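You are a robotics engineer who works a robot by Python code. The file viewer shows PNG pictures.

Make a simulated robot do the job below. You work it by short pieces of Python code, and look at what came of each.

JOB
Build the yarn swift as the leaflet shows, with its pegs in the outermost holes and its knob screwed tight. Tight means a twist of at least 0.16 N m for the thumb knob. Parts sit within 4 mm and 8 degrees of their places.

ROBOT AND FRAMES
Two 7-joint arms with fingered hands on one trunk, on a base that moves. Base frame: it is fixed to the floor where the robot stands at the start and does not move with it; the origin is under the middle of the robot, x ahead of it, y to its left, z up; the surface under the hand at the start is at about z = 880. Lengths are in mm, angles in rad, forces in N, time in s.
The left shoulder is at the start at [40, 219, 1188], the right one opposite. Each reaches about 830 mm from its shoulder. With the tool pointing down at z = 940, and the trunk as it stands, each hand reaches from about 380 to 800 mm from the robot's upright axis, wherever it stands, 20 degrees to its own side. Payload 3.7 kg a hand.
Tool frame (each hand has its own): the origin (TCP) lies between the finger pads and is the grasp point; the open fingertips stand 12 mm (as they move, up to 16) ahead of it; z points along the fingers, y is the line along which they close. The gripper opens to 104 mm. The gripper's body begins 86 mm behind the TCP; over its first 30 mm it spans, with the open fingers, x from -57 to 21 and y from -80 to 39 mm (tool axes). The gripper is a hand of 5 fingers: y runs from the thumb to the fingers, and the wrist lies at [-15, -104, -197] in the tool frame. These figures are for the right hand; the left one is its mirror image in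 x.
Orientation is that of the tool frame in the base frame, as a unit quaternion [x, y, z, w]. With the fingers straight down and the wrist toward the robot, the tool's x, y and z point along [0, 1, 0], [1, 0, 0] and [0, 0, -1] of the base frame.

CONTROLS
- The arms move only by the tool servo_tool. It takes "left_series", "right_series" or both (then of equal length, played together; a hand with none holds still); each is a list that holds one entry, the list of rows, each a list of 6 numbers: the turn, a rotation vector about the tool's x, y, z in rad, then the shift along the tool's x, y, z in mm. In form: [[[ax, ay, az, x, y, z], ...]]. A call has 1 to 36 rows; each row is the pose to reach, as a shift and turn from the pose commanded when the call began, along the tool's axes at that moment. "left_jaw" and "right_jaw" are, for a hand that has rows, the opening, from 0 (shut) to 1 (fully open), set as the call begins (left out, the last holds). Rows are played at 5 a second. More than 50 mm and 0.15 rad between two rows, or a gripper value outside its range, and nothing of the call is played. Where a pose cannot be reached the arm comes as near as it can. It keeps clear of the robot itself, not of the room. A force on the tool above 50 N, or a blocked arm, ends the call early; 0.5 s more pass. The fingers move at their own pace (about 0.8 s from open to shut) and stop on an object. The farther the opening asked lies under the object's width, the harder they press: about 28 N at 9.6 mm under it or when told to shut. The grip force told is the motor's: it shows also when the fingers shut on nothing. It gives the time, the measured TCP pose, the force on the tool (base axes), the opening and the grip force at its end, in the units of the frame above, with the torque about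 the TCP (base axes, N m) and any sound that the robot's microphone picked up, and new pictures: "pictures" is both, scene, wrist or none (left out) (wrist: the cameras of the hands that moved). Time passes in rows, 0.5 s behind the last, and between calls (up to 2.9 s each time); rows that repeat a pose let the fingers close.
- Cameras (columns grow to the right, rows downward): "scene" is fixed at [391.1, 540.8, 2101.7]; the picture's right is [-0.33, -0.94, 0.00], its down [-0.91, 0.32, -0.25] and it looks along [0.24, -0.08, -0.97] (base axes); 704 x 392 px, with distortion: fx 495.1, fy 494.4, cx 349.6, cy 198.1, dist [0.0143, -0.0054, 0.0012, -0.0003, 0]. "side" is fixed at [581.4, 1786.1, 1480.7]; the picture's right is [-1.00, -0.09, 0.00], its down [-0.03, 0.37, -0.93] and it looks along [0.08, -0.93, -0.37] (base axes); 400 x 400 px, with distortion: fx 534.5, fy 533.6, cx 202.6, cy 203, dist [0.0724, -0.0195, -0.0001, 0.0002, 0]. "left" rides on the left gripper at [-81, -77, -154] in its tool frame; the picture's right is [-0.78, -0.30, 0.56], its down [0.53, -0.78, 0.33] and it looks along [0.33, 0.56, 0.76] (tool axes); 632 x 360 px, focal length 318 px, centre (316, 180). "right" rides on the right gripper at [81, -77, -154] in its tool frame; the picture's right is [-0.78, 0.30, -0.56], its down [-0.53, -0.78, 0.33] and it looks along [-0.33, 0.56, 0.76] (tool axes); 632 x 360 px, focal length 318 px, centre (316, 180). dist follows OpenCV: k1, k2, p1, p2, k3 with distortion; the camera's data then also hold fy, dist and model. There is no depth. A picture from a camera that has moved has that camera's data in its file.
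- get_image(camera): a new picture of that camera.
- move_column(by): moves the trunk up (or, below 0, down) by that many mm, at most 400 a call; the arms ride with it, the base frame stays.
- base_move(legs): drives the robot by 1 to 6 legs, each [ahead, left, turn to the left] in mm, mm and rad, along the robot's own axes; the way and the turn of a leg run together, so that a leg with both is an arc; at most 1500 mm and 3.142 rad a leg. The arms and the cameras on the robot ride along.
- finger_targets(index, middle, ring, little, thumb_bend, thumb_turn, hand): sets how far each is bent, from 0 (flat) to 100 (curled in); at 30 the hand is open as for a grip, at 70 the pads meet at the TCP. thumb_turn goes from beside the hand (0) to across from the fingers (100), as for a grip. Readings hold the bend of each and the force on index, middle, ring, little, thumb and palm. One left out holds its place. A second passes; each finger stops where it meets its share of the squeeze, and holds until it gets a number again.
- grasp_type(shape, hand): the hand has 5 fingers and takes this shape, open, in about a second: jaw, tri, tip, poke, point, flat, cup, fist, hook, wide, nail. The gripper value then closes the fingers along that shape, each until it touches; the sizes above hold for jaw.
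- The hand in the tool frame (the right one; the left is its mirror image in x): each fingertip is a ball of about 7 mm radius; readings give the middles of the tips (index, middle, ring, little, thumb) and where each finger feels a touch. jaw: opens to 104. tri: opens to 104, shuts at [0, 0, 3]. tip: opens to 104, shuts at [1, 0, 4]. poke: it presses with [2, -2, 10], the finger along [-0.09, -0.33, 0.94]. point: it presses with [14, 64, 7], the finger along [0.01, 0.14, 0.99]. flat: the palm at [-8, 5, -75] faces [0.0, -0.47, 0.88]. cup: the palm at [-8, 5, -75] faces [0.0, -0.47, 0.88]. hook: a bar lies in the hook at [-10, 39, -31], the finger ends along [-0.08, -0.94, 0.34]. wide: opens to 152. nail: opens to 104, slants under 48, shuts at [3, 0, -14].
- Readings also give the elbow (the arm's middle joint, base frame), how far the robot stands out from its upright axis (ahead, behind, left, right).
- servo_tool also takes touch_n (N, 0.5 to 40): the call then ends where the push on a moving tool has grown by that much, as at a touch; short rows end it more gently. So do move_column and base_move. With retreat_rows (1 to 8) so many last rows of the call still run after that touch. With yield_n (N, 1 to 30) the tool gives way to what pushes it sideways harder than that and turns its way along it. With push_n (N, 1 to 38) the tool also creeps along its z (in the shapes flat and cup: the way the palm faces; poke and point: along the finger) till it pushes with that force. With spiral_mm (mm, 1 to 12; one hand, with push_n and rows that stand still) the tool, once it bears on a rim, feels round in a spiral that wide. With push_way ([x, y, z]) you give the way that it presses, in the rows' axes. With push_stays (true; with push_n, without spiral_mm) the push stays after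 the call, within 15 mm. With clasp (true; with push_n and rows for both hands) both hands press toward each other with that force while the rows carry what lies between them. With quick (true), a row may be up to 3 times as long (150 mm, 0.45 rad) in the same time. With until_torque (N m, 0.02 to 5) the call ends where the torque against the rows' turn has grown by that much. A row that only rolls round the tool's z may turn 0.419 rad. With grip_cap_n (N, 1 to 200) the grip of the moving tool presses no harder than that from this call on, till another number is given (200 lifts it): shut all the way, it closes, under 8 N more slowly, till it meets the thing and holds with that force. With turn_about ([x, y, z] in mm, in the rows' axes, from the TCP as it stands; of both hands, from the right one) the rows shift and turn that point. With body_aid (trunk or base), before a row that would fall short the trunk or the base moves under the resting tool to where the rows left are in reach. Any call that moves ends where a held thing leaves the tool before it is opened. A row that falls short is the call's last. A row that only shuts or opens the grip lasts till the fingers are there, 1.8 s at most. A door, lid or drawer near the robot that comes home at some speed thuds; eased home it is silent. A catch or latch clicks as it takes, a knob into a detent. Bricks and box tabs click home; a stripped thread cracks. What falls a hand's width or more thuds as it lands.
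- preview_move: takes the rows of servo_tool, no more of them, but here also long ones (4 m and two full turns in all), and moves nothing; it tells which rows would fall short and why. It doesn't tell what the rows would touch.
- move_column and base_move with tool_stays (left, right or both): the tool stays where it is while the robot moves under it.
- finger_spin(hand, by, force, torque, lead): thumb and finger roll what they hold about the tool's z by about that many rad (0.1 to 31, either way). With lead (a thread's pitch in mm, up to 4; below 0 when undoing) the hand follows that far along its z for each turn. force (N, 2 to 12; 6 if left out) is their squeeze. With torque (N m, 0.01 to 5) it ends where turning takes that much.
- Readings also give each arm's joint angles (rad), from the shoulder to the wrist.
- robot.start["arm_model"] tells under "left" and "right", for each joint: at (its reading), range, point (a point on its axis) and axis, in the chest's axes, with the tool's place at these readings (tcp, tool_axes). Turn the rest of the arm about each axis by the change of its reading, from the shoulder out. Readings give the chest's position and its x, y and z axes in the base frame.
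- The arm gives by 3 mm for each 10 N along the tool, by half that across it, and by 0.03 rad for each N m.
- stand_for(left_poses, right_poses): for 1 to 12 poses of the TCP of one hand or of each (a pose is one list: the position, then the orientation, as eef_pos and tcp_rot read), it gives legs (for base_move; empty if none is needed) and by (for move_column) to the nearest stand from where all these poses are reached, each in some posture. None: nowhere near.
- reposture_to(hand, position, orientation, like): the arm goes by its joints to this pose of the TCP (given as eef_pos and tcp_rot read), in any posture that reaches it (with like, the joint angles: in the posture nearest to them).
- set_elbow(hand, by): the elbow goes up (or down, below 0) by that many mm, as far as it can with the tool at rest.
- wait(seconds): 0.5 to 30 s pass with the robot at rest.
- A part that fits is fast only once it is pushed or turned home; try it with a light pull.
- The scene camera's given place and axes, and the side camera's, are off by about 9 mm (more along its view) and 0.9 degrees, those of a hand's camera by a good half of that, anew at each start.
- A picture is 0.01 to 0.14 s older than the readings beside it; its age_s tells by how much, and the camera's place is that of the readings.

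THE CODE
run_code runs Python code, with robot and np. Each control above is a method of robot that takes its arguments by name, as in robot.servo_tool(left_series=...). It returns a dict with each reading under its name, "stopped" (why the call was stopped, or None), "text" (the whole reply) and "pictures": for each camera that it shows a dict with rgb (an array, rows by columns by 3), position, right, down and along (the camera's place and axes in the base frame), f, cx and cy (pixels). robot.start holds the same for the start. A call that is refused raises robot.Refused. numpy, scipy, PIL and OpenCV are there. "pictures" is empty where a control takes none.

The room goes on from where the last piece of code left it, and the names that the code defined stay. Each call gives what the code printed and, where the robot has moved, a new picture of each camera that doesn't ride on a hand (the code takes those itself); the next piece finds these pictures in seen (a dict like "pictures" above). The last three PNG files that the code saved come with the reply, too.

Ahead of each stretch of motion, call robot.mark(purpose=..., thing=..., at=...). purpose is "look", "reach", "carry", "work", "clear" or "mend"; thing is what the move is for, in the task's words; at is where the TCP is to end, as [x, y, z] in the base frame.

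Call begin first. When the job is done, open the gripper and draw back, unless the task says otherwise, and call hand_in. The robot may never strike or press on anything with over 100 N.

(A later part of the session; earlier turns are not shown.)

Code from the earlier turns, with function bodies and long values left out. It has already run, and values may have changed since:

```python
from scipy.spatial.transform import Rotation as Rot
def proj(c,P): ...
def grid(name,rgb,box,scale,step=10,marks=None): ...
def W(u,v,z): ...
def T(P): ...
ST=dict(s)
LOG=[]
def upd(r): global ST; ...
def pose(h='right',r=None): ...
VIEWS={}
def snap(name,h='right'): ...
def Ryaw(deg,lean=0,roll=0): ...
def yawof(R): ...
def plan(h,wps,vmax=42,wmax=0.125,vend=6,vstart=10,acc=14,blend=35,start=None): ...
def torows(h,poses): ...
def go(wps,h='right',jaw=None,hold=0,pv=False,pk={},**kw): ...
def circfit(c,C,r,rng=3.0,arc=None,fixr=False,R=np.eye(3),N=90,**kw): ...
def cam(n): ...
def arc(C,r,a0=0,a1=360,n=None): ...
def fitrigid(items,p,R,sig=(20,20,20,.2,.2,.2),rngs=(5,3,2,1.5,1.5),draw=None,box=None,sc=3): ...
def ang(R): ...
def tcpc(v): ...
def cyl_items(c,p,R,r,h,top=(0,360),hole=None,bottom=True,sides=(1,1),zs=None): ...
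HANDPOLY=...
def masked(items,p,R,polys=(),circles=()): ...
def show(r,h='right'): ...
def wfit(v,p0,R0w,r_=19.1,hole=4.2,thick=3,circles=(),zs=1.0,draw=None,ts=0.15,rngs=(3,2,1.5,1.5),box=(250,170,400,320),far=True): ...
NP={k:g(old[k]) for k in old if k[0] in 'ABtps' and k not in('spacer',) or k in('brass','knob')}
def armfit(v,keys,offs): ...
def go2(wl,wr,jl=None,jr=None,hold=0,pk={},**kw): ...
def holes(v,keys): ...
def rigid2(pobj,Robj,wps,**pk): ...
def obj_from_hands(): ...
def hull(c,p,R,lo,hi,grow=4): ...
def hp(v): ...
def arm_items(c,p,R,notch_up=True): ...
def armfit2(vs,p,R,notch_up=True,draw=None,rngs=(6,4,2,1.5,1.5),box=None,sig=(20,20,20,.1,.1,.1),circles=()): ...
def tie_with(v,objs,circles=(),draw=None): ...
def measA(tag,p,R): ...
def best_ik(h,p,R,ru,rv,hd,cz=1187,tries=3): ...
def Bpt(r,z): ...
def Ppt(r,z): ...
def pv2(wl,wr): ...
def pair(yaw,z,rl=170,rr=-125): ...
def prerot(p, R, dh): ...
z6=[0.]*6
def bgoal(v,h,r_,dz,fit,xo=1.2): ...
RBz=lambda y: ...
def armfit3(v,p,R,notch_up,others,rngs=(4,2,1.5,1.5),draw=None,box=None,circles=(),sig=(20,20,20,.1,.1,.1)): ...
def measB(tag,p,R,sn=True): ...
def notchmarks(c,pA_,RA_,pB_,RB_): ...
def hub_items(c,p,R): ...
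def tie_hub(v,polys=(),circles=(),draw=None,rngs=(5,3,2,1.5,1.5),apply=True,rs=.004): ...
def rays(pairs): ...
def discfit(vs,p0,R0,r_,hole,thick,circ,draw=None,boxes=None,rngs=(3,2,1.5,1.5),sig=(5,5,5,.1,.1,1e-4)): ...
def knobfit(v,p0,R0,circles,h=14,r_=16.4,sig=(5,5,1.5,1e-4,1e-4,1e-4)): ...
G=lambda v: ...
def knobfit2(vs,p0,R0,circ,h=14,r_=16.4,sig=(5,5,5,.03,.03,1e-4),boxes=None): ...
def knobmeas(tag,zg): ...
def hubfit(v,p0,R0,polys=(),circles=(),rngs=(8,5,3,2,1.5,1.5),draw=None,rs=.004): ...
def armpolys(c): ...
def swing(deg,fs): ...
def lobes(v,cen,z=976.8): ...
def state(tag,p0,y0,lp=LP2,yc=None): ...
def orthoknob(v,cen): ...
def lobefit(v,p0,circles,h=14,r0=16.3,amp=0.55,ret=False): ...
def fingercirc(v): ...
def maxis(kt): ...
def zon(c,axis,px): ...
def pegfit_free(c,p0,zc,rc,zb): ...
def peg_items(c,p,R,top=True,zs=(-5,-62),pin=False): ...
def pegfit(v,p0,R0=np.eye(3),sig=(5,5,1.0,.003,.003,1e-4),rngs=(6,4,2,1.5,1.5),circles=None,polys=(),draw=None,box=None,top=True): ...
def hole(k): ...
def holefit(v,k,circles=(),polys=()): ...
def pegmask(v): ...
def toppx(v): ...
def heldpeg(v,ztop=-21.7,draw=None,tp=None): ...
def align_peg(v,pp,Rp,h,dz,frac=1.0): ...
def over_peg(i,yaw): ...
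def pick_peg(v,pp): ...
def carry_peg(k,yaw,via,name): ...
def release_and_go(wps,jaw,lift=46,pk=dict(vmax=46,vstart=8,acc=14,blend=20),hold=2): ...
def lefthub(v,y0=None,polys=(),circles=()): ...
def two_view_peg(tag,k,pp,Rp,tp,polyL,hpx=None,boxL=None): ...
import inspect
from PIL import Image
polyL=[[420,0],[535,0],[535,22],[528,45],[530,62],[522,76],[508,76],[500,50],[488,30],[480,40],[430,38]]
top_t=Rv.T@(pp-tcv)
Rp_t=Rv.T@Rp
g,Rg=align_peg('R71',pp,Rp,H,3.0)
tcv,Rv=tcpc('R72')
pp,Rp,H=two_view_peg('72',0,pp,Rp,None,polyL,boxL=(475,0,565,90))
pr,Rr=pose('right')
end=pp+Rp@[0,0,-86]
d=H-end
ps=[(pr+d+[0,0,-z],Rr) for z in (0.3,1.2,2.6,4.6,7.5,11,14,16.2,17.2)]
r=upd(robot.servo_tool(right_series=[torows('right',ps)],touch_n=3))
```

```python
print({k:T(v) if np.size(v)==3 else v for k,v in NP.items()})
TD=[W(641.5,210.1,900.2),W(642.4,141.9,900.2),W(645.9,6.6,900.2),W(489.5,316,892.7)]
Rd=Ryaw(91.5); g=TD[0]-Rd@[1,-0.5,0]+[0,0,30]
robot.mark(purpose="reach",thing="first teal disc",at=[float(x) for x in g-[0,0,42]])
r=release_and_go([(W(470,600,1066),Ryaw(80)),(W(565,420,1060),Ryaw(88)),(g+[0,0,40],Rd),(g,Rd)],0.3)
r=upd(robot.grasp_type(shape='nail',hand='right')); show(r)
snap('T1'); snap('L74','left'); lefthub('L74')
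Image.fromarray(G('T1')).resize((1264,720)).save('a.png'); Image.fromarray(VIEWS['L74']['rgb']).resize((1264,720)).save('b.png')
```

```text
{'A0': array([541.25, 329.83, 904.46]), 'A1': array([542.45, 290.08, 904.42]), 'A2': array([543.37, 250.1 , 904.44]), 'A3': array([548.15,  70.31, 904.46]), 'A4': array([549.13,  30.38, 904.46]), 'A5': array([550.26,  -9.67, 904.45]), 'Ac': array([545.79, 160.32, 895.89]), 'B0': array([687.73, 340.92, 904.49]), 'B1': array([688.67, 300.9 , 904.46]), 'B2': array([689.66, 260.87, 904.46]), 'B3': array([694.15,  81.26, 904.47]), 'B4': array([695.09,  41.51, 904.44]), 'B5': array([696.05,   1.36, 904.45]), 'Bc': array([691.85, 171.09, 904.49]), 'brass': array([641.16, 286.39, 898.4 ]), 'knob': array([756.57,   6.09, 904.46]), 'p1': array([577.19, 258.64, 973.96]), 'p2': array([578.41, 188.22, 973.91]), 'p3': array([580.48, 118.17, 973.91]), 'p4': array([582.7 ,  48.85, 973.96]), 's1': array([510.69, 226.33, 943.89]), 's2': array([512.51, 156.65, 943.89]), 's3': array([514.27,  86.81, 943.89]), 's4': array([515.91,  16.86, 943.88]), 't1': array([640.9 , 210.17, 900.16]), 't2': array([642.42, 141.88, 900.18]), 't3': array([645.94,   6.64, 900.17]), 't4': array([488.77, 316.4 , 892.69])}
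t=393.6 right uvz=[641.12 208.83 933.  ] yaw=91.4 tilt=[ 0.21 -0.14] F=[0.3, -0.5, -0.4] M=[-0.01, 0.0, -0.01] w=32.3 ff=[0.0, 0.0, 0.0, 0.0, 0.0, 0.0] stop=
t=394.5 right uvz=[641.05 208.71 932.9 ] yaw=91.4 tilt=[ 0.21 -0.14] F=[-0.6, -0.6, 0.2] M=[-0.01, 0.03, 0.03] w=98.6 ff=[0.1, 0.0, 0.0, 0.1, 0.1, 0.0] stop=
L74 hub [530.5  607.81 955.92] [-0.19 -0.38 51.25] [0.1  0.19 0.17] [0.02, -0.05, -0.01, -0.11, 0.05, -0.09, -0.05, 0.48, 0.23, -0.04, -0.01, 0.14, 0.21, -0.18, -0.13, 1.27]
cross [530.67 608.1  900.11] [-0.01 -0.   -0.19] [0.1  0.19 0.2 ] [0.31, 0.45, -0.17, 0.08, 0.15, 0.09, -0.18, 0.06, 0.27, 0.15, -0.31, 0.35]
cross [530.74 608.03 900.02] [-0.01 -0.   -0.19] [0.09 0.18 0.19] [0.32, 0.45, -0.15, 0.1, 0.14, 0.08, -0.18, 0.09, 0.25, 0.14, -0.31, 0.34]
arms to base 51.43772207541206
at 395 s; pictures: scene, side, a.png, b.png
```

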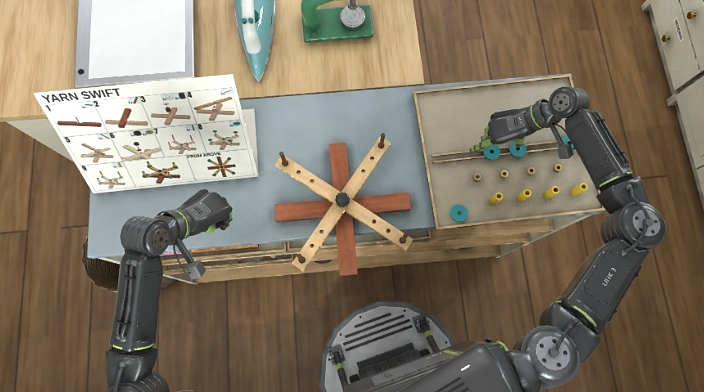

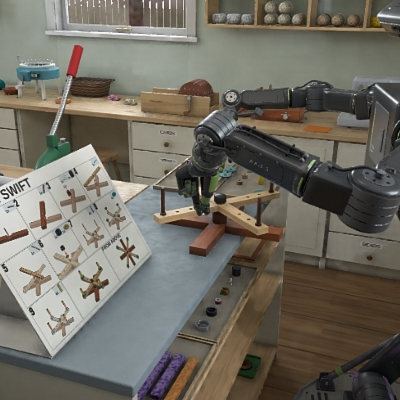

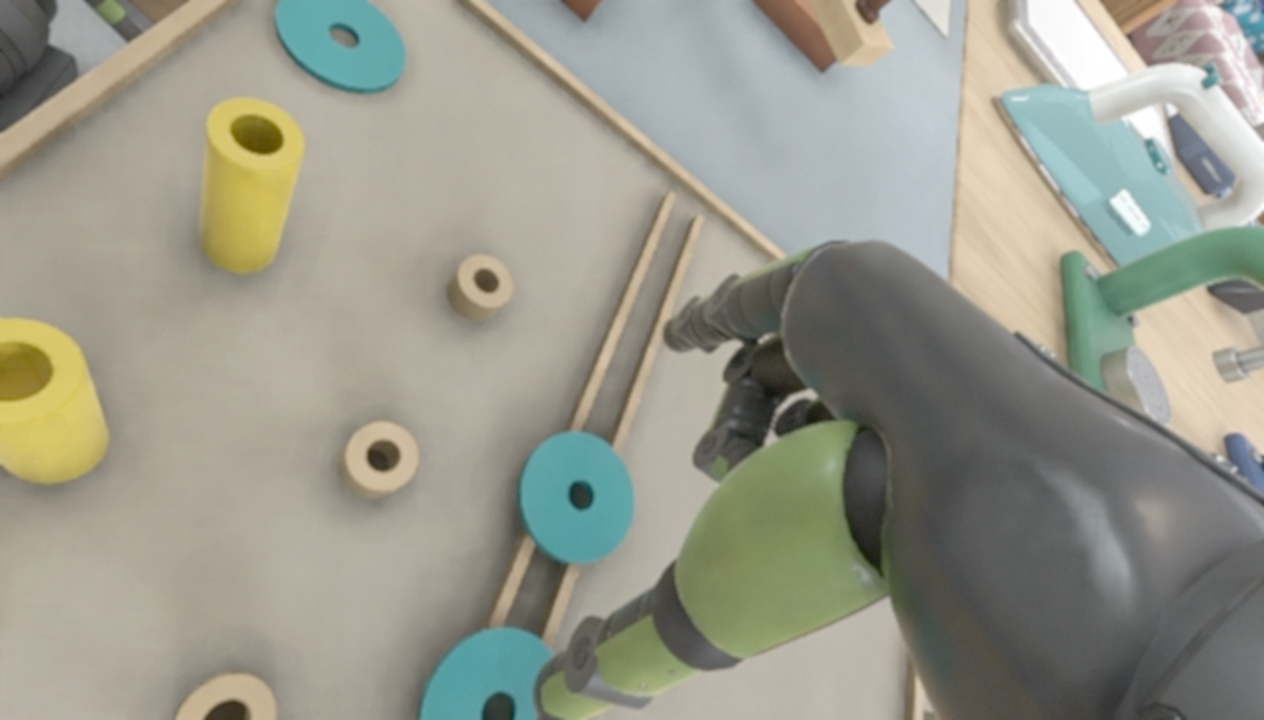

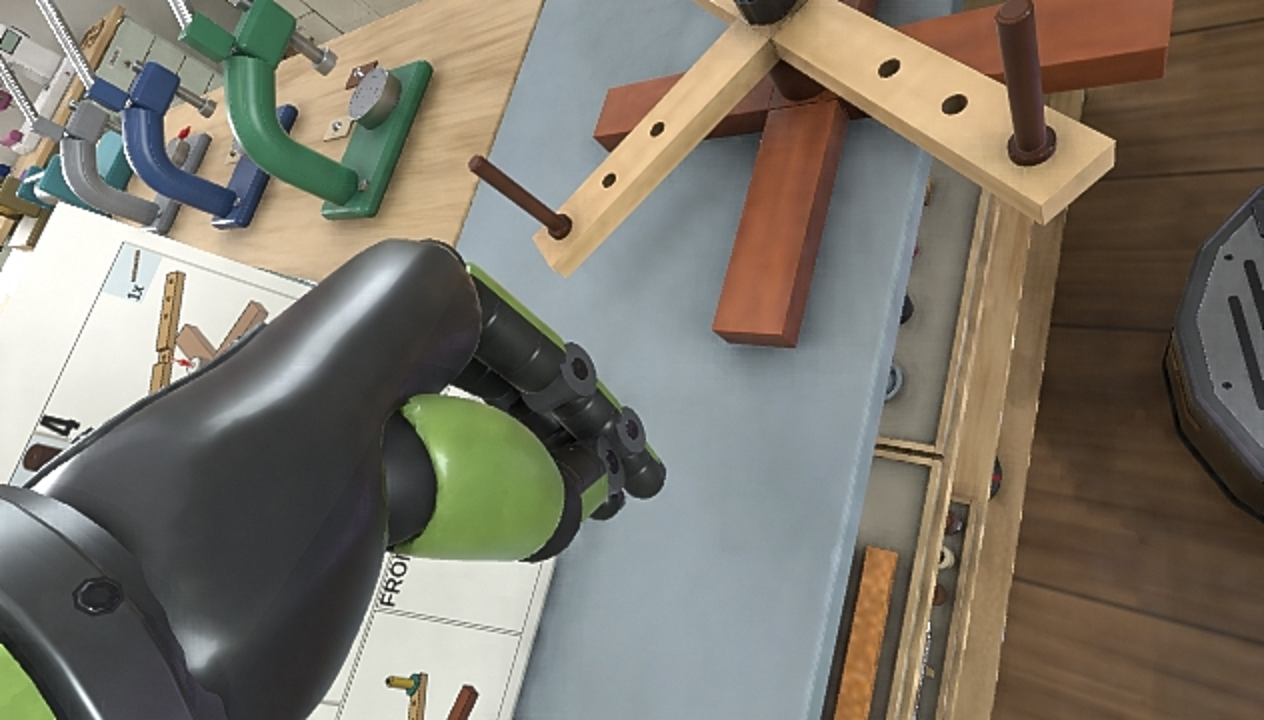

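```python
def disc_items(c,p,R,r_=22.0,hr=5.4,thick=4.8):
    d=R.T@(c['position']-p); a=np.degrees(np.arctan2(d[1],d[0]))
    return [(c,arc((0,0,-thick),r_,a-80,a+80,n=40)),(c,arc((0,0,0),r_,a+90,a+270,n=45)),(c,arc((0,0,0),hr,a-75,a+75,n=14))]
def tfit(v,p0,R0=np.eye(3),sig=(5,5,.05,.002,.002,1e-4),rngs=(6,4,2,1.5,1.5),circles=None,polys=(),draw='a.png',box=None,r_=22.0):
    c=cam(v); its=masked(disc_items(c,p0,R0,r_),p0,R0,polys,fingercirc(v) if circles is None else circles)
    q=proj(c,[p0])[0].astype(int)
    p,R,sdv,er=fitrigid(its,p0,R0,sig=sig,rngs=rngs,draw=draw,box=box or (q[0]-65,q[1]-60,q[0]+65,min(360,q[1]+60)),sc=8)
    tcv,Rv=tcpc(v); print(v,'disc top',T(p),'tilt',ang(R)[:2],sdv[:5],er,'tool',Rv.T@(p-tcv)); return p,R
pd,Rdd=tfit('T1',TD[0])
tfit('T1',TD[0],sig=(5,5,5,.002,.002,1e-4),draw=None)
tfit('T1',TD[0],r_=22.3,draw=None)
print(ST['right_fingertips'])
```

```text
T1 disc top [641.69 209.62 900.18] tilt [-0.04  0.06] [0.12 0.09 0.05 0.11 0.11] [-1.26, -0.37, -0.93] tool [ 0.75 -0.5  32.13]
T1 disc top [646.7  213.69 890.7 ] tilt [-0.01  0.05] [0.31 0.18 0.57 0.11 0.11] [-0.29, 0.04, 0.36] tool [-4.34  3.49 41.61]
T1 disc top [641.04 208.94 900.2 ] tilt [ 0.   -0.04] [0.09 0.1  0.05 0.11 0.11] [0.28, -0.02, -1.06] tool [ 1.41 -1.17 32.12]
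[[1.0, 58.4, 2.9], [-9.5, -4.4, -41.8], [-24.9, -6.6, -54.9], [-36.3, -9.0, -62.1], [0.3, -59.2, 1.9]]
at 395 s; pictures: a.png
```

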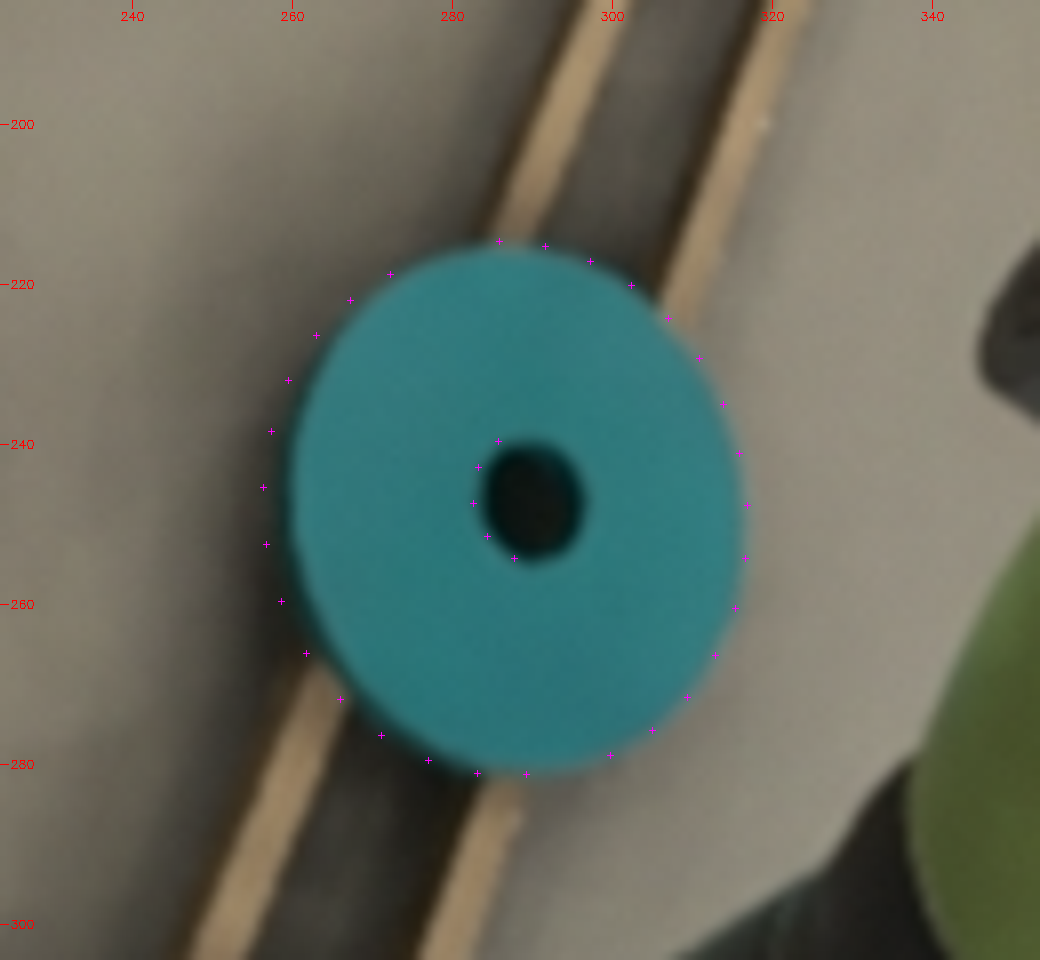

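```python
c=cam('T1')
for z in (900.2,899.4,898.4):
    p0=TD[0].copy(); p0[2]=z
    C,r_,e,n=circfit(c,p0,22,rng=3); Ch,rh,eh,nh=circfit(c,C,5.2,rng=2.5); print(z,T(C),r_,e,n,'hole',T(Ch),rh,eh)
C4,r4,e,n=circfit(c,TD[3],22,rng=4); print(T(C4),r4,e,n)
grid('a.png',G('T1'),(250,205,330,290),12,10)
grid('b.png',G('T1'),(130,0,215,55),12,10)
print([ (l['clock'],T(np.array(l['right_eef_pos'])).tolist(),l['right_shape'],l['right_width'],l['right_fingertips'][0],l['right_finger forces']) for l in LOG if 60<l['clock']<92])
```

```text
900.2 [641.83 209.31 900.2 ] 21.67932274976343 0.14943636602616772 89 hole [642.14 209.41 900.2 ] 4.939650316638427 0.06693750717646028
899.4 [642.17 209.64 899.4 ] 21.771238839625944 0.14943628295239408 89 hole [642.48 209.75 899.4 ] 4.960593464209346 0.0669375309141208
898.4 [642.6  210.05 898.4 ] 21.88613401520998 0.1494342684093583 89 hole [642.91 210.16 898.4 ] 4.986772325684362 0.06693755723184491
[490.86 315.4  892.7 ] 21.705386352247956 0.07410003574731727 62
[(61.5, [653.1037591709006, 339.1927619464164, 901.0], 'tip', 35.5, [0.1, 23.6, 2.6], [5.7, 0.0, 0.0, 0.0, 5.8, 0.0]), (62.9, [652.9129802556736, 338.3189179068391, 923.5], 'tip', 14.5, [0.0, 15.2, 4.9], [0.0, 0.0, 0.0, 0.0, 0.1, 0.0]), (64.1, [653.6160580141632, 338.3942947303131, 924.0], 'tri', 95.9, [8.5, 53.5, 3.6], [0.0, 0.0, 0.1, 0.0, 0.1, 0.0]), (66.5, [647.0314058016877, 335.07129078196454, 910.8], 'tri', 40.3, [8.6, 28.3, 4.3], [0.1, 0.0, 0.0, 0.0, 0.0, 0.0]), (68.0, [646.3560101378652, 334.0743751901065, 904.2], 'tri', 40.2, [8.6, 28.3, 4.3], [0.0, 0.1, 0.0, 0.1, 0.1, 0.0]), (69.9, [644.9960154575869, 334.55439026238525, 902.9], 'tri', 35.7, [8.5, 26.7, 3.6], [0.1, 1.0, 0.0, 0.0, 0.0, 0.1]), (71.5, [643.1544718129243, 334.0867183637183, 900.8], 'tri', 33.5, [9.6, 25.3, 3.8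], [1.5, 3.4, 0.0, 0.0, 1.9, 0.0]), (73.0, [640.5867699914213, 333.22828528196396, 912.1], 'tri', 32.9, [8.8, 22.9, 3.7], [0.0, 0.1, 0.1, 0.0, 0.1, 0.0]), (76.4, [615.5468001375756, 335.9485627895907, 925.9], 'tri', 32.2, [7.5, 24.5, 3.6], [0.0, 0.0, 0.1, 0.1, 0.0, 0.1]), (79.3, [612.0144664951983, 333.6070634752773, 926.1], 'tri', 46.3, [8.1, 30.8, 4.1], [0.0, 0.0, 0.0, 0.1, 0.0, 0.1]), (80.2, [611.9667717663916, 333.38860246538303, 926.1], 'nail', 92.7, [1.4, 56.5, 2.9], [0.0, 0.0, 0.0, 0.1, 0.0, 0.0]), (81.8, [609.7129204123966, 332.9193966746105, 911.3], 'nail', 48.4, [0.8, 31.0, -14.2], [0.0, 0.0, 0.1, 0.1, 0.1, 0.0]), (83.3, [614.6468078954366, 336.6485727638694, 886.1], 'nail', 43.9, [1.3, 30.3, -13.7], [0.0, 0.0, 0.0, 0.0, 0.0, 0.1]), (84.5, [615.3021909251197, 336.5054885774491, 881.8], 'nail', 45.0, [1.2, 29.1, -13.7], [2.8, 0.1, 0.1, 0.1, 1.0, 0.0]), (86.0, [614.8175741765242, 336.3824170251683, 882.0], 'nail', 32.7, [1.9, 22.1, -14.0], [5.7, 0.0, 0.1, 0.0, 4.3, 0.0]), (87.2, [615.1637084150159, 334.61318241976863, 905.1], 'nail', 31.7, [1.8, 22.7, -13.9], [3.0, 0.0, 0.1, 0.0, 3.5, 0.0]), (90.1, [531.0514316158756, 615.0371915410719, 972.7], 'nail', 31.7, [1.8, 22.7, -13.9], [2.9, 0.1, 0.0, 0.1, 3.5, 0.0]), (91.1, [533.357579374994, 614.4879352137413, 963.9], 'nail', 31.0, [1.8, 22.7, -13.9], [2.8, 0.0, 0.1, 0.0, 3.4, 0.0])]
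at 395 s; pictures: a.png, b.png
```

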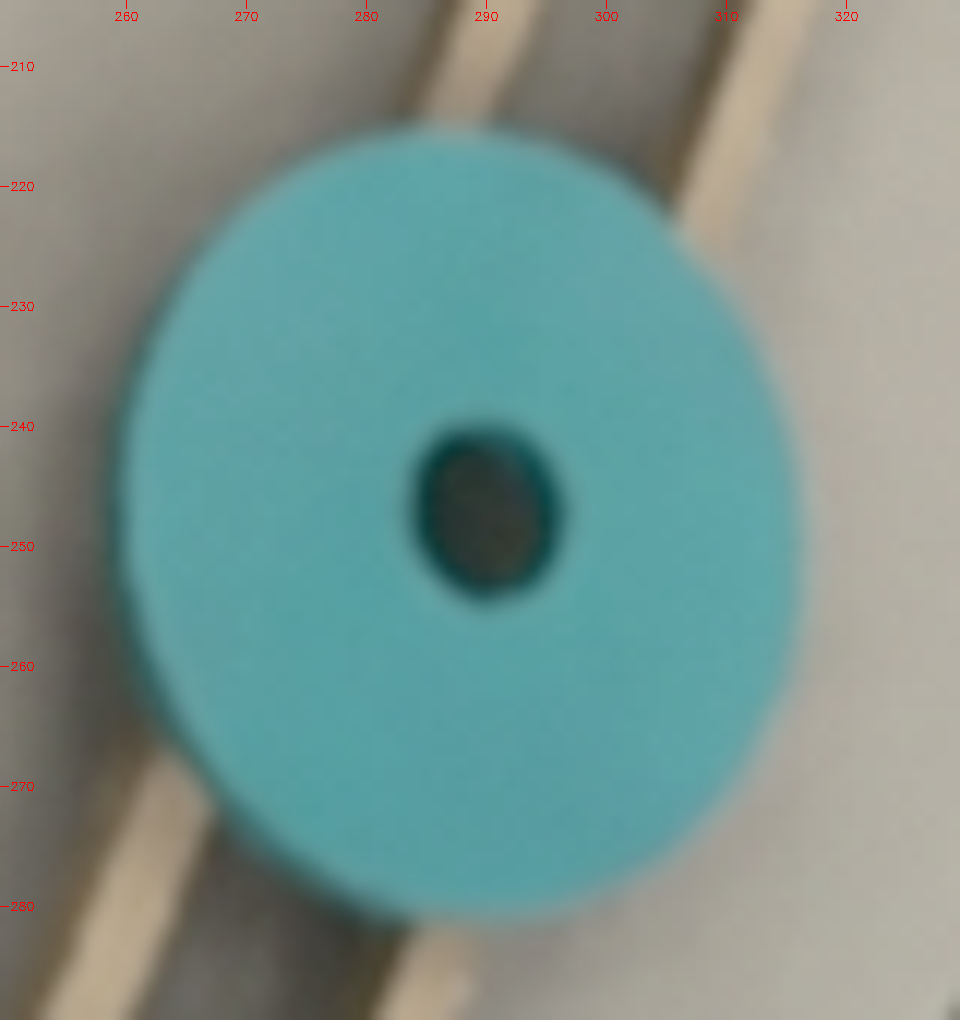

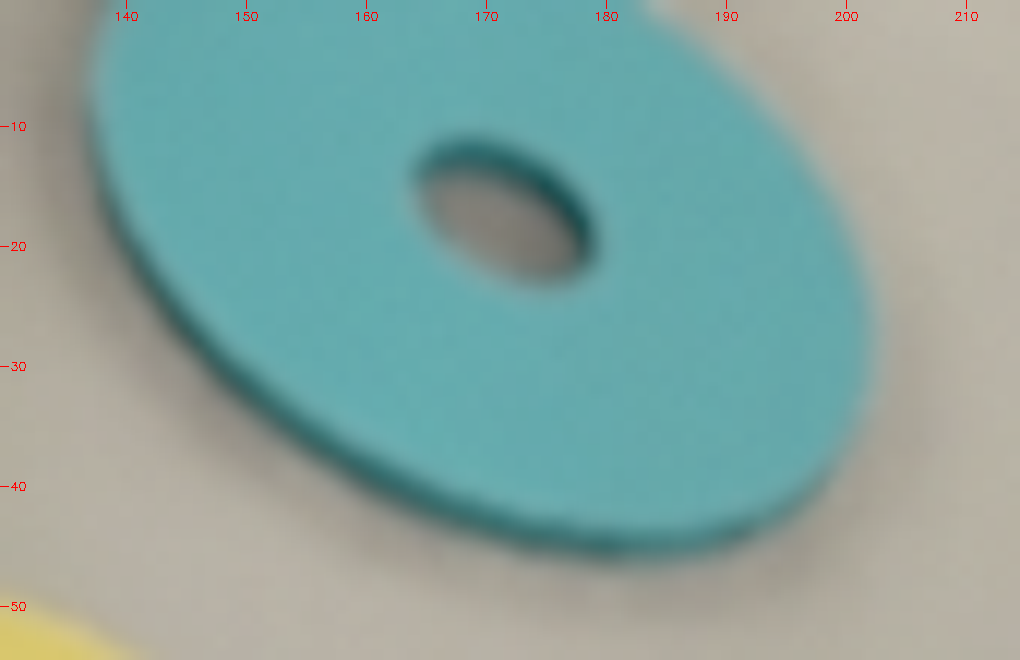

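```python
def disc_items(c,p,R,r_=21.95,hr=5.15,thick=3.0):
    d=R.T@(c['position']-p); a=np.degrees(np.arctan2(d[1],d[0]))
    return [(c,arc((0,0,-thick),r_,a-80,a+80,n=40)),(c,arc((0,0,0),r_,a+90,a+270,n=45)),(c,arc((0,0,0),hr,a-75,a+75,n=14))]
def lying(v,p0):
    c=cam(v); C,r_,e,n=circfit(c,p0,21.9,rng=5); C,r_,e,n=circfit(c,C,r_,rng=2); Ch,rh,eh,nh=circfit(c,C,5.1,rng=2.0)
    tcv,Rv=tcpc(v); print(v,'disc',T(C),round(r_,2),round(e,2),n,'hole',T(Ch),round(rh,2),'tool',Rv.T@(C-tcv)); return C
TD=[W(642.6,210.0,898.4),W(643.4,142.2,898.4),W(646.7,7.2,898.4),W(490,316,891.5)]
pd=lying('T1',TD[0])
def down_on_disc(v,pd,extra=2.5):
    tcv,Rv=tcpc(v); t=Rv.T@(pd-tcv); dx,dy=t[0]-1.3,t[1]+0.5; D=t[2]+10
    zs=[z for z in np.arange(5,D-5,5.0)]+[D-4,D-2,D,D+extra*0.5,D+extra]
    rows=[[0,0,0,float(dx*min(1,z/15)),float(dy*min(1,z/15)),float(z)] for z in zs]
    r=upd(robot.servo_tool(right_series=[rows],right_jaw=0.45,touch_n=2)); show(r); print(r['right_fingertips']); return r
r=down_on_disc('T1',pd)
snap('T1b'); grid('a.png',G('T1b'),(250,160,400,330),6,10)
```

```text
T1 disc [642.6  210.05 898.4 ] 21.89 0.15 89 hole [642.91 210.16 898.4 ] 4.99 tool [-0.17 -0.08 33.91]
t=397.7 right uvz=[643.56 212.24 886.9 ] yaw=91.4 tilt=[ 0.21 -0.14] F=[0.1, 0.2, 0.5] M=[-0.02, 0.02, 0.0] w=47.8 ff=[0.0, 0.0, 0.1, 0.0, 0.6, 0.0] stop=stopped in row 12 (right hand): the force on the tool changed by as much as
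    right_touch: [-, -, -, -, [-1.4, -47.2, -11.3]]
[[0.7, 30.4, -14.2], [-9.2, -4.2, -46.6], [-24.9, -6.6, -54.9], [-36.0, -9.3, -60.7], [1.0, -31.5, -13.8]]
at 398 s; pictures: scene, side, a.png
```

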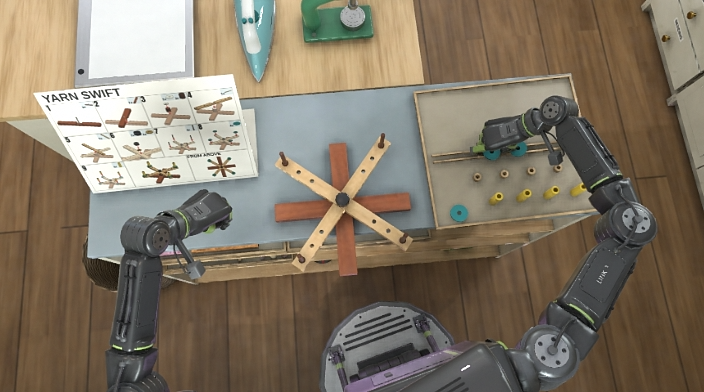

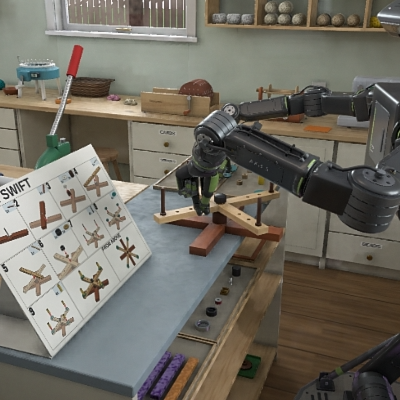

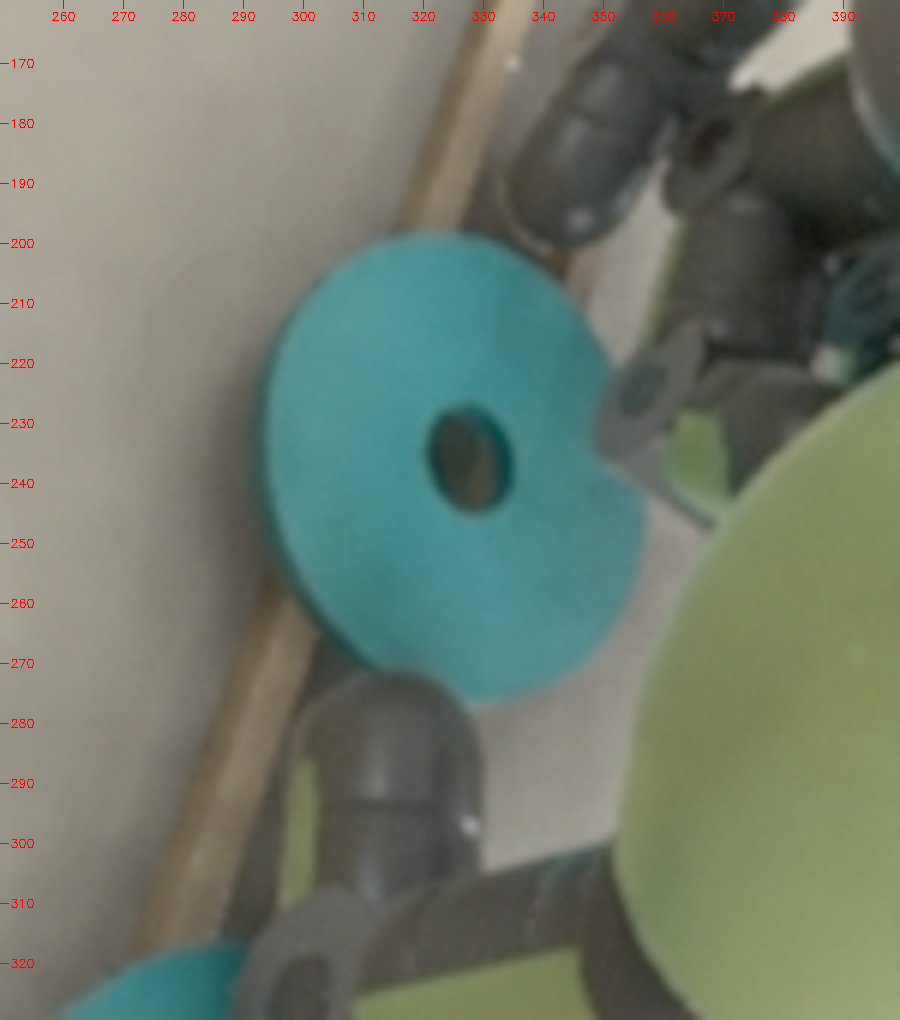

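```python
def nailcirc(v):
    tcv,Rv=tcpc(v); st=VIEWS[v]['st']; q=proj(cam(v),np.array(st['right_fingertips'])@Rv.T+tcv)
    return [(q[0,0],q[0,1],15),(q[4,0],q[4,1],19),(358,226,15),(368,238,14)]
p1,R1=tfit('T1b',pd,sig=(5,5,3,.002,.002,1e-4),rngs=(5,3,2,1.5),circles=nailcirc('T1b'),r_=21.95,draw=None)
r=upd(robot.servo_tool(right_series=[[z6]],right_jaw=0,grip_cap_n=5)); show(r); print(r['right_fingertips'])
snap('T1c'); p1,R1=tfit('T1c',p1,sig=(5,5,3,.1,.1,1e-4),rngs=(5,3,2,1.5),circles=nailcirc('T1c'),r_=21.95)
```

```text
T1b disc top [646.08 213.61 895.92] tilt [-0.02  0.06] [0.23 0.16 0.37 0.11 0.11] [-0.13, 0.07, 1.09] tool [-2.2   0.7  -8.79]
t=399.1 right uvz=[643.51 212.02 887.4 ] yaw=91.4 tilt=[ 0.21 -0.14] F=[0.04, -0.24, 1.07] M=[-0.01, 0.04, 0.01] w=40.5 ff=[3.7, 0.0, 0.1, 0.0, 4.4, 0.0] stop=
    right_touch: [[1.7, 22.1, -11.5], -, -, -, [1.6, -21.9, -10.6]]
[[2.1, 27.5, -14.3], [-9.1, -4.3, -50.9], [-25.7, -6.9, -59.8], [-35.2, -7.7, -66.2], [1.1, -27.1, -14.9]]
T1c disc top [643.82 212.74 898.67] tilt [-1.35  3.09] [0.37 0.26 0.57 0.52 0.61] [-0.02, 0.02, 1.08] tool [ -0.14   0.83 -10.39]
at 400 s; pictures: scene, side, a.png
```

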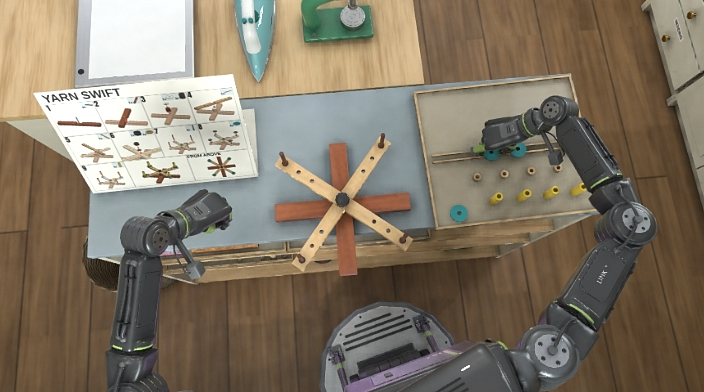

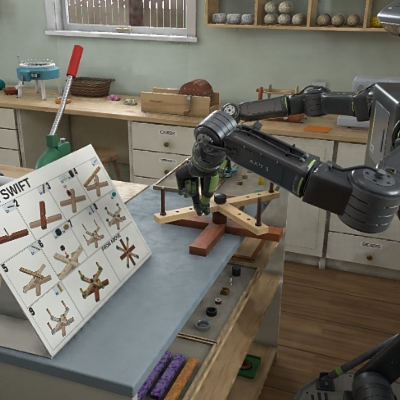

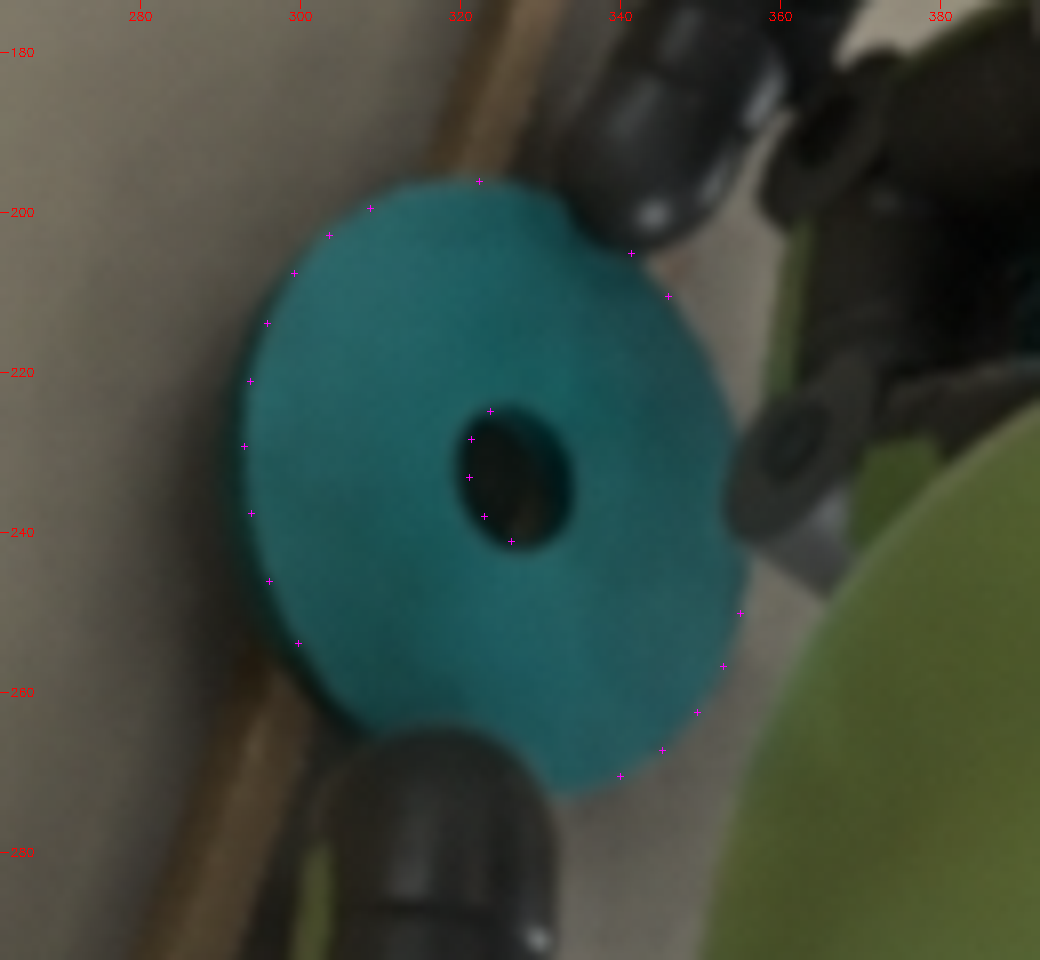

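```python
RH=RBz(51.25)
def carry_disc(k,yaw,via,name,off=(0.8,0,-9.3)):
    pr,Rr=pose('right'); Rd=Ryaw(yaw); hov=hole(k)+[0,0,72+8]-Rd@np.array(off)
    robot.mark(purpose="carry",thing=name,at=[float(x) for x in hov-[0,0,55]])
    ps=[(pr+[0,0,z],Rr) for z in (4,11,19)]
    ps+=plan('right',[(pr+[0,0,50],None)]+via+[(hov+[0,0,8],Rd),(hov,Rd)],vmax=42,vstart=12,acc=9,vend=4,blend=25,start=ps[-1])
    rows=torows('right',ps); t=robot.preview_move(right_series=[rows])['text']; assert t.startswith('every row'),t
    r=upd(robot.servo_tool(right_series=[rows])); show(r); print(r['right_fingertips']); return r
r=carry_disc(3,62,[(W(622,290,1005),Ryaw(85)),(W(588,480,1046),Ryaw(72)),(W(622,690,1042),Ryaw(62))],"first teal disc")
snap('R75'); snap('L75','left')
Image.fromarray(G('R75')).resize((1264,720)).save('a.png'); Image.fromarray(VIEWS['L75']['rgb']).resize((1264,720)).save('b.png')
grid('c.png',G('R75'),(230,180,380,300),7,10)
```

```text
t=405.3 right uvz=[ 636.93  737.26 1028.1 ] yaw=62.1 tilt=[-0.04 -0.11] F=[-0.6, 0.2, 0.4] M=[-0.01, 0.04, -0.02] w=38.2 ff=[4.0, 0.1, 0.0, 0.0, 4.0, 0.1] stop=
    right_touch: [[2.9, 22.4, -8.4], -, -, -, [3.6, -20.4, -7.5]]
[[1.3, 25.5, -13.4], [-8.3, -3.4, -56.6], [-24.2, -5.9, -64.2], [-35.7, -6.1, -69.0], [1.1, -27.1, -14.9]]
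at 405 s; pictures: scene, side, a.png, b.png, c.png
```

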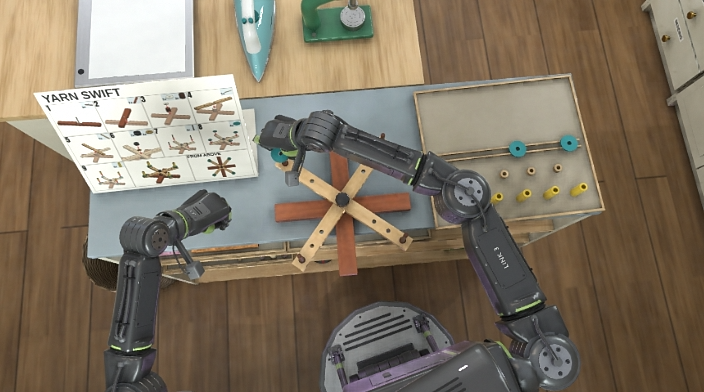

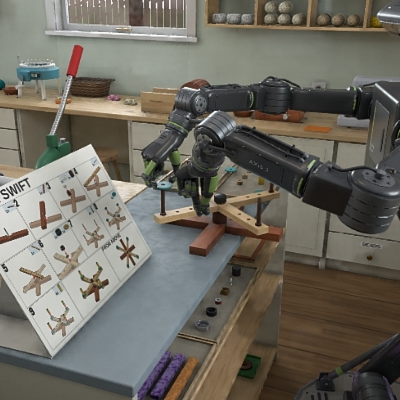

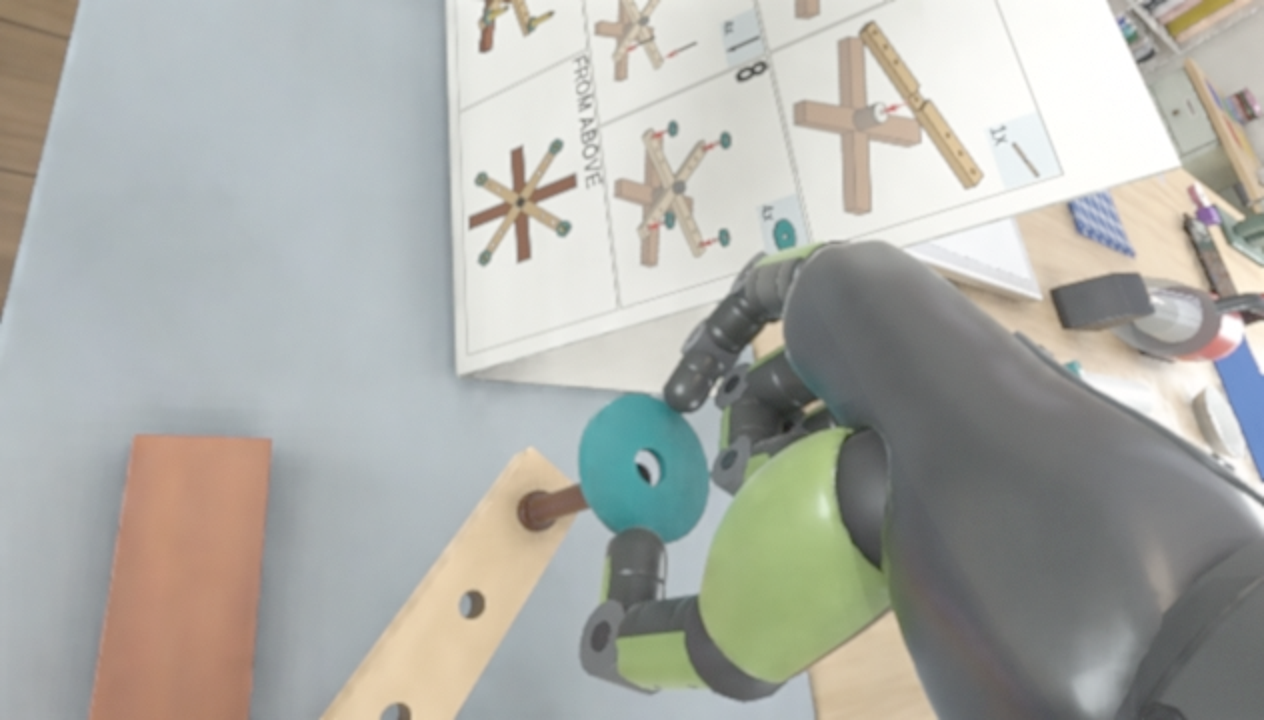

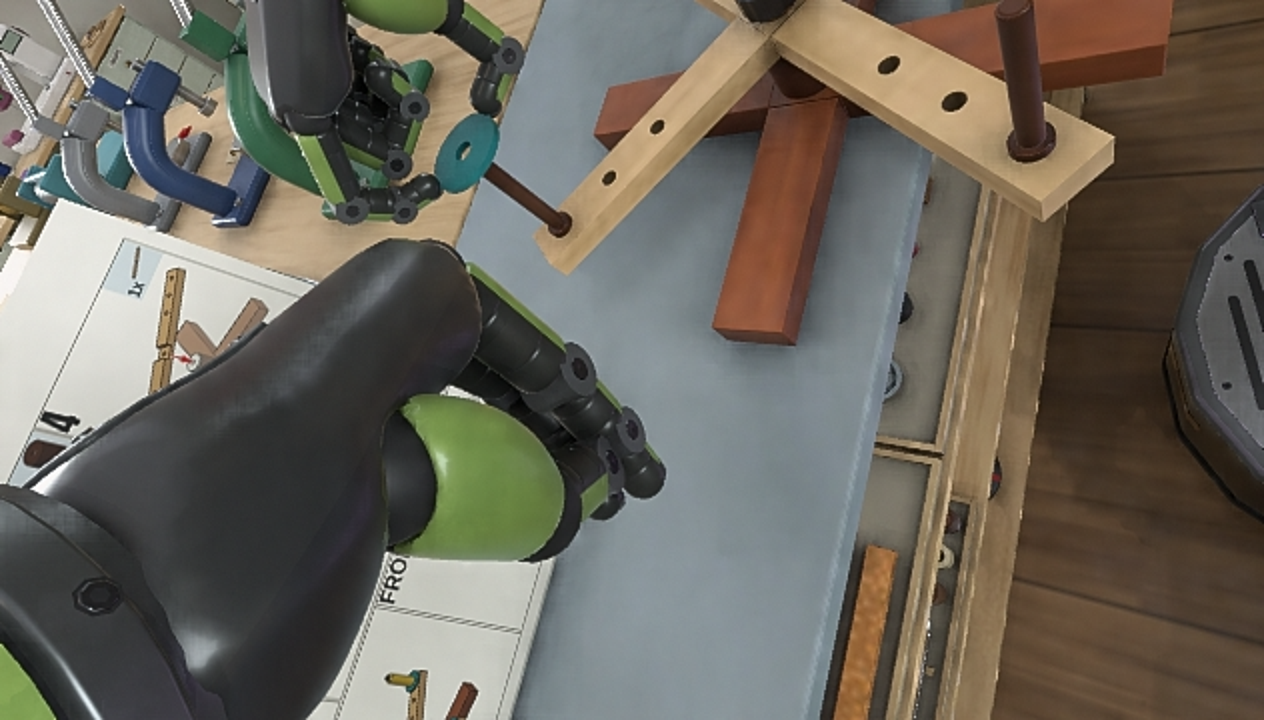

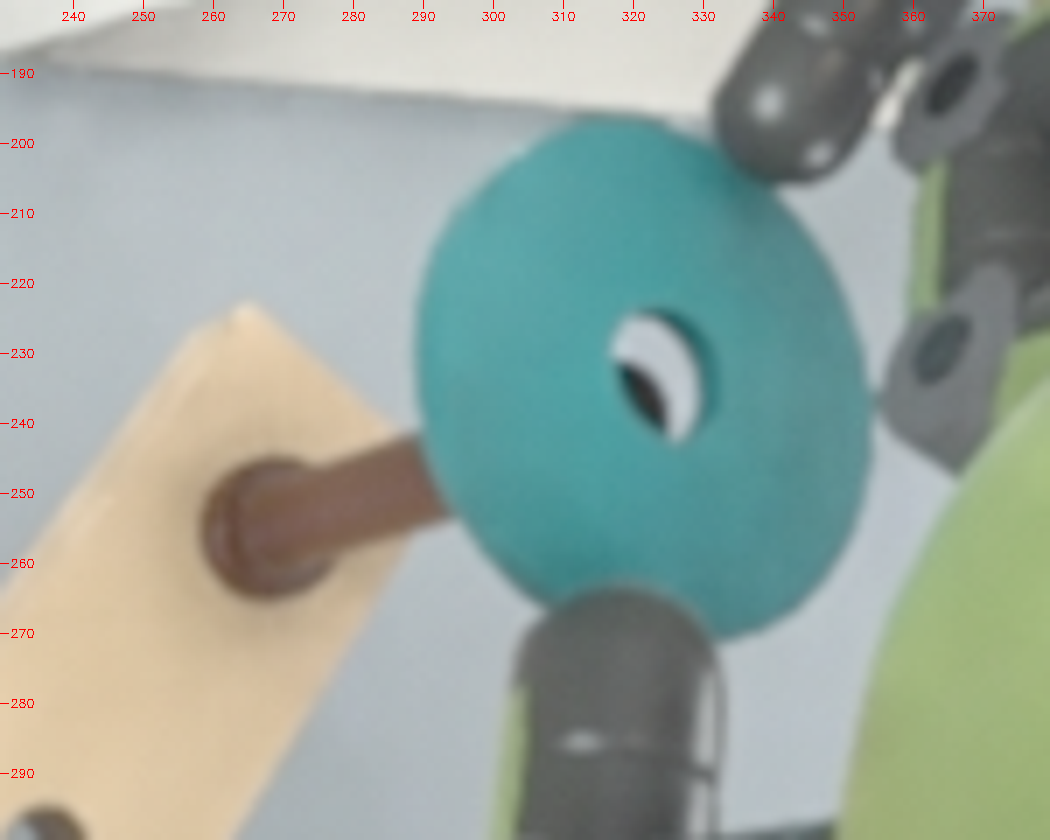

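```python
def dsil(c,p,R,r_=21.95,hr=5.3,thick=3.0):
    d=R.T@(c['position']-p); a=np.degrees(np.arctan2(d[1],d[0]))
    return [(c,arc((0,0,-thick),r_,a-82,a+82,n=40)),(c,arc((0,0,0),r_,a+90,a+270,n=45)),(c,arc((0,0,0),hr,a-65,a+65,n=14)),(c,arc((0,0,-thick),hr,a+120,a+240,n=14))]
def ncirc(v,vR):
    c=cam(v); tcv,Rv=tcpc(vR); st=VIEWS[vR]['st']; P=np.array(st['right_fingertips'])@Rv.T+tcv; q=proj(c,P); k=c['f']/((P[0]-c['position'])@c['along'])
    return [(q[0,0],q[0,1],8.5*k),(q[4,0],q[4,1],11.5*k)]
def helddisc(v,p0=None,R0=None,sig=(3,3,2,.15,.15,1e-4),draw=None):
    c=cam(v); tcv,Rv=tcpc(v)
    if p0 is None: p0=tcv+Rv@[2,0,-10]; R0=np.eye(3)
    its=masked(dsil(c,p0,R0)[:2],p0,R0,circles=ncirc(v,v)+[(361,232,9)])
    p,R,sdv,er=fitrigid(its,p0,R0,sig=sig,rngs=(5,3,2,1.5,1.5))
    if draw: grid(draw,G(v),(230,180,380,300),7,10,marks=np.vstack([proj(c,p+it[1][0][::2]@R.T) for it in dsil(c,p,R)]))
    print(v,'disc top',T(p),'tilt',ang(R)[:2],sdv[:5],er,'tool',Rv.T@(p-tcv)); return p,R
pd,Rdd=helddisc('R75',draw='a.png')
cR=cam('R75'); qd=proj(cR,pd+arc((0,0,-1.5),24,n=40)[0]@Rdd.T)
h,ph,Rh=holefit('R75',3,polys=[qd.tolist(),HANDPOLY+[[12,0]]],circles=[(267,255,14)])
```

```text
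R75 disc top [ 635.76  739.41 1035.59] tilt [-2.   -0.85] [0.43 0.09 0.62 0.69 0.55] [-0.11, 0.01] tool [ 0.38  0.92 -7.49]
R75 hub [529.31 605.99 957.27] [ 0.11  0.13 50.96] [0.28 0.26 1.2 ] [0.08, -0.02, -0.01, 0.14, -0.11]
hole [636.38 738.03 956.88]
at 405 s; pictures: a.png
```

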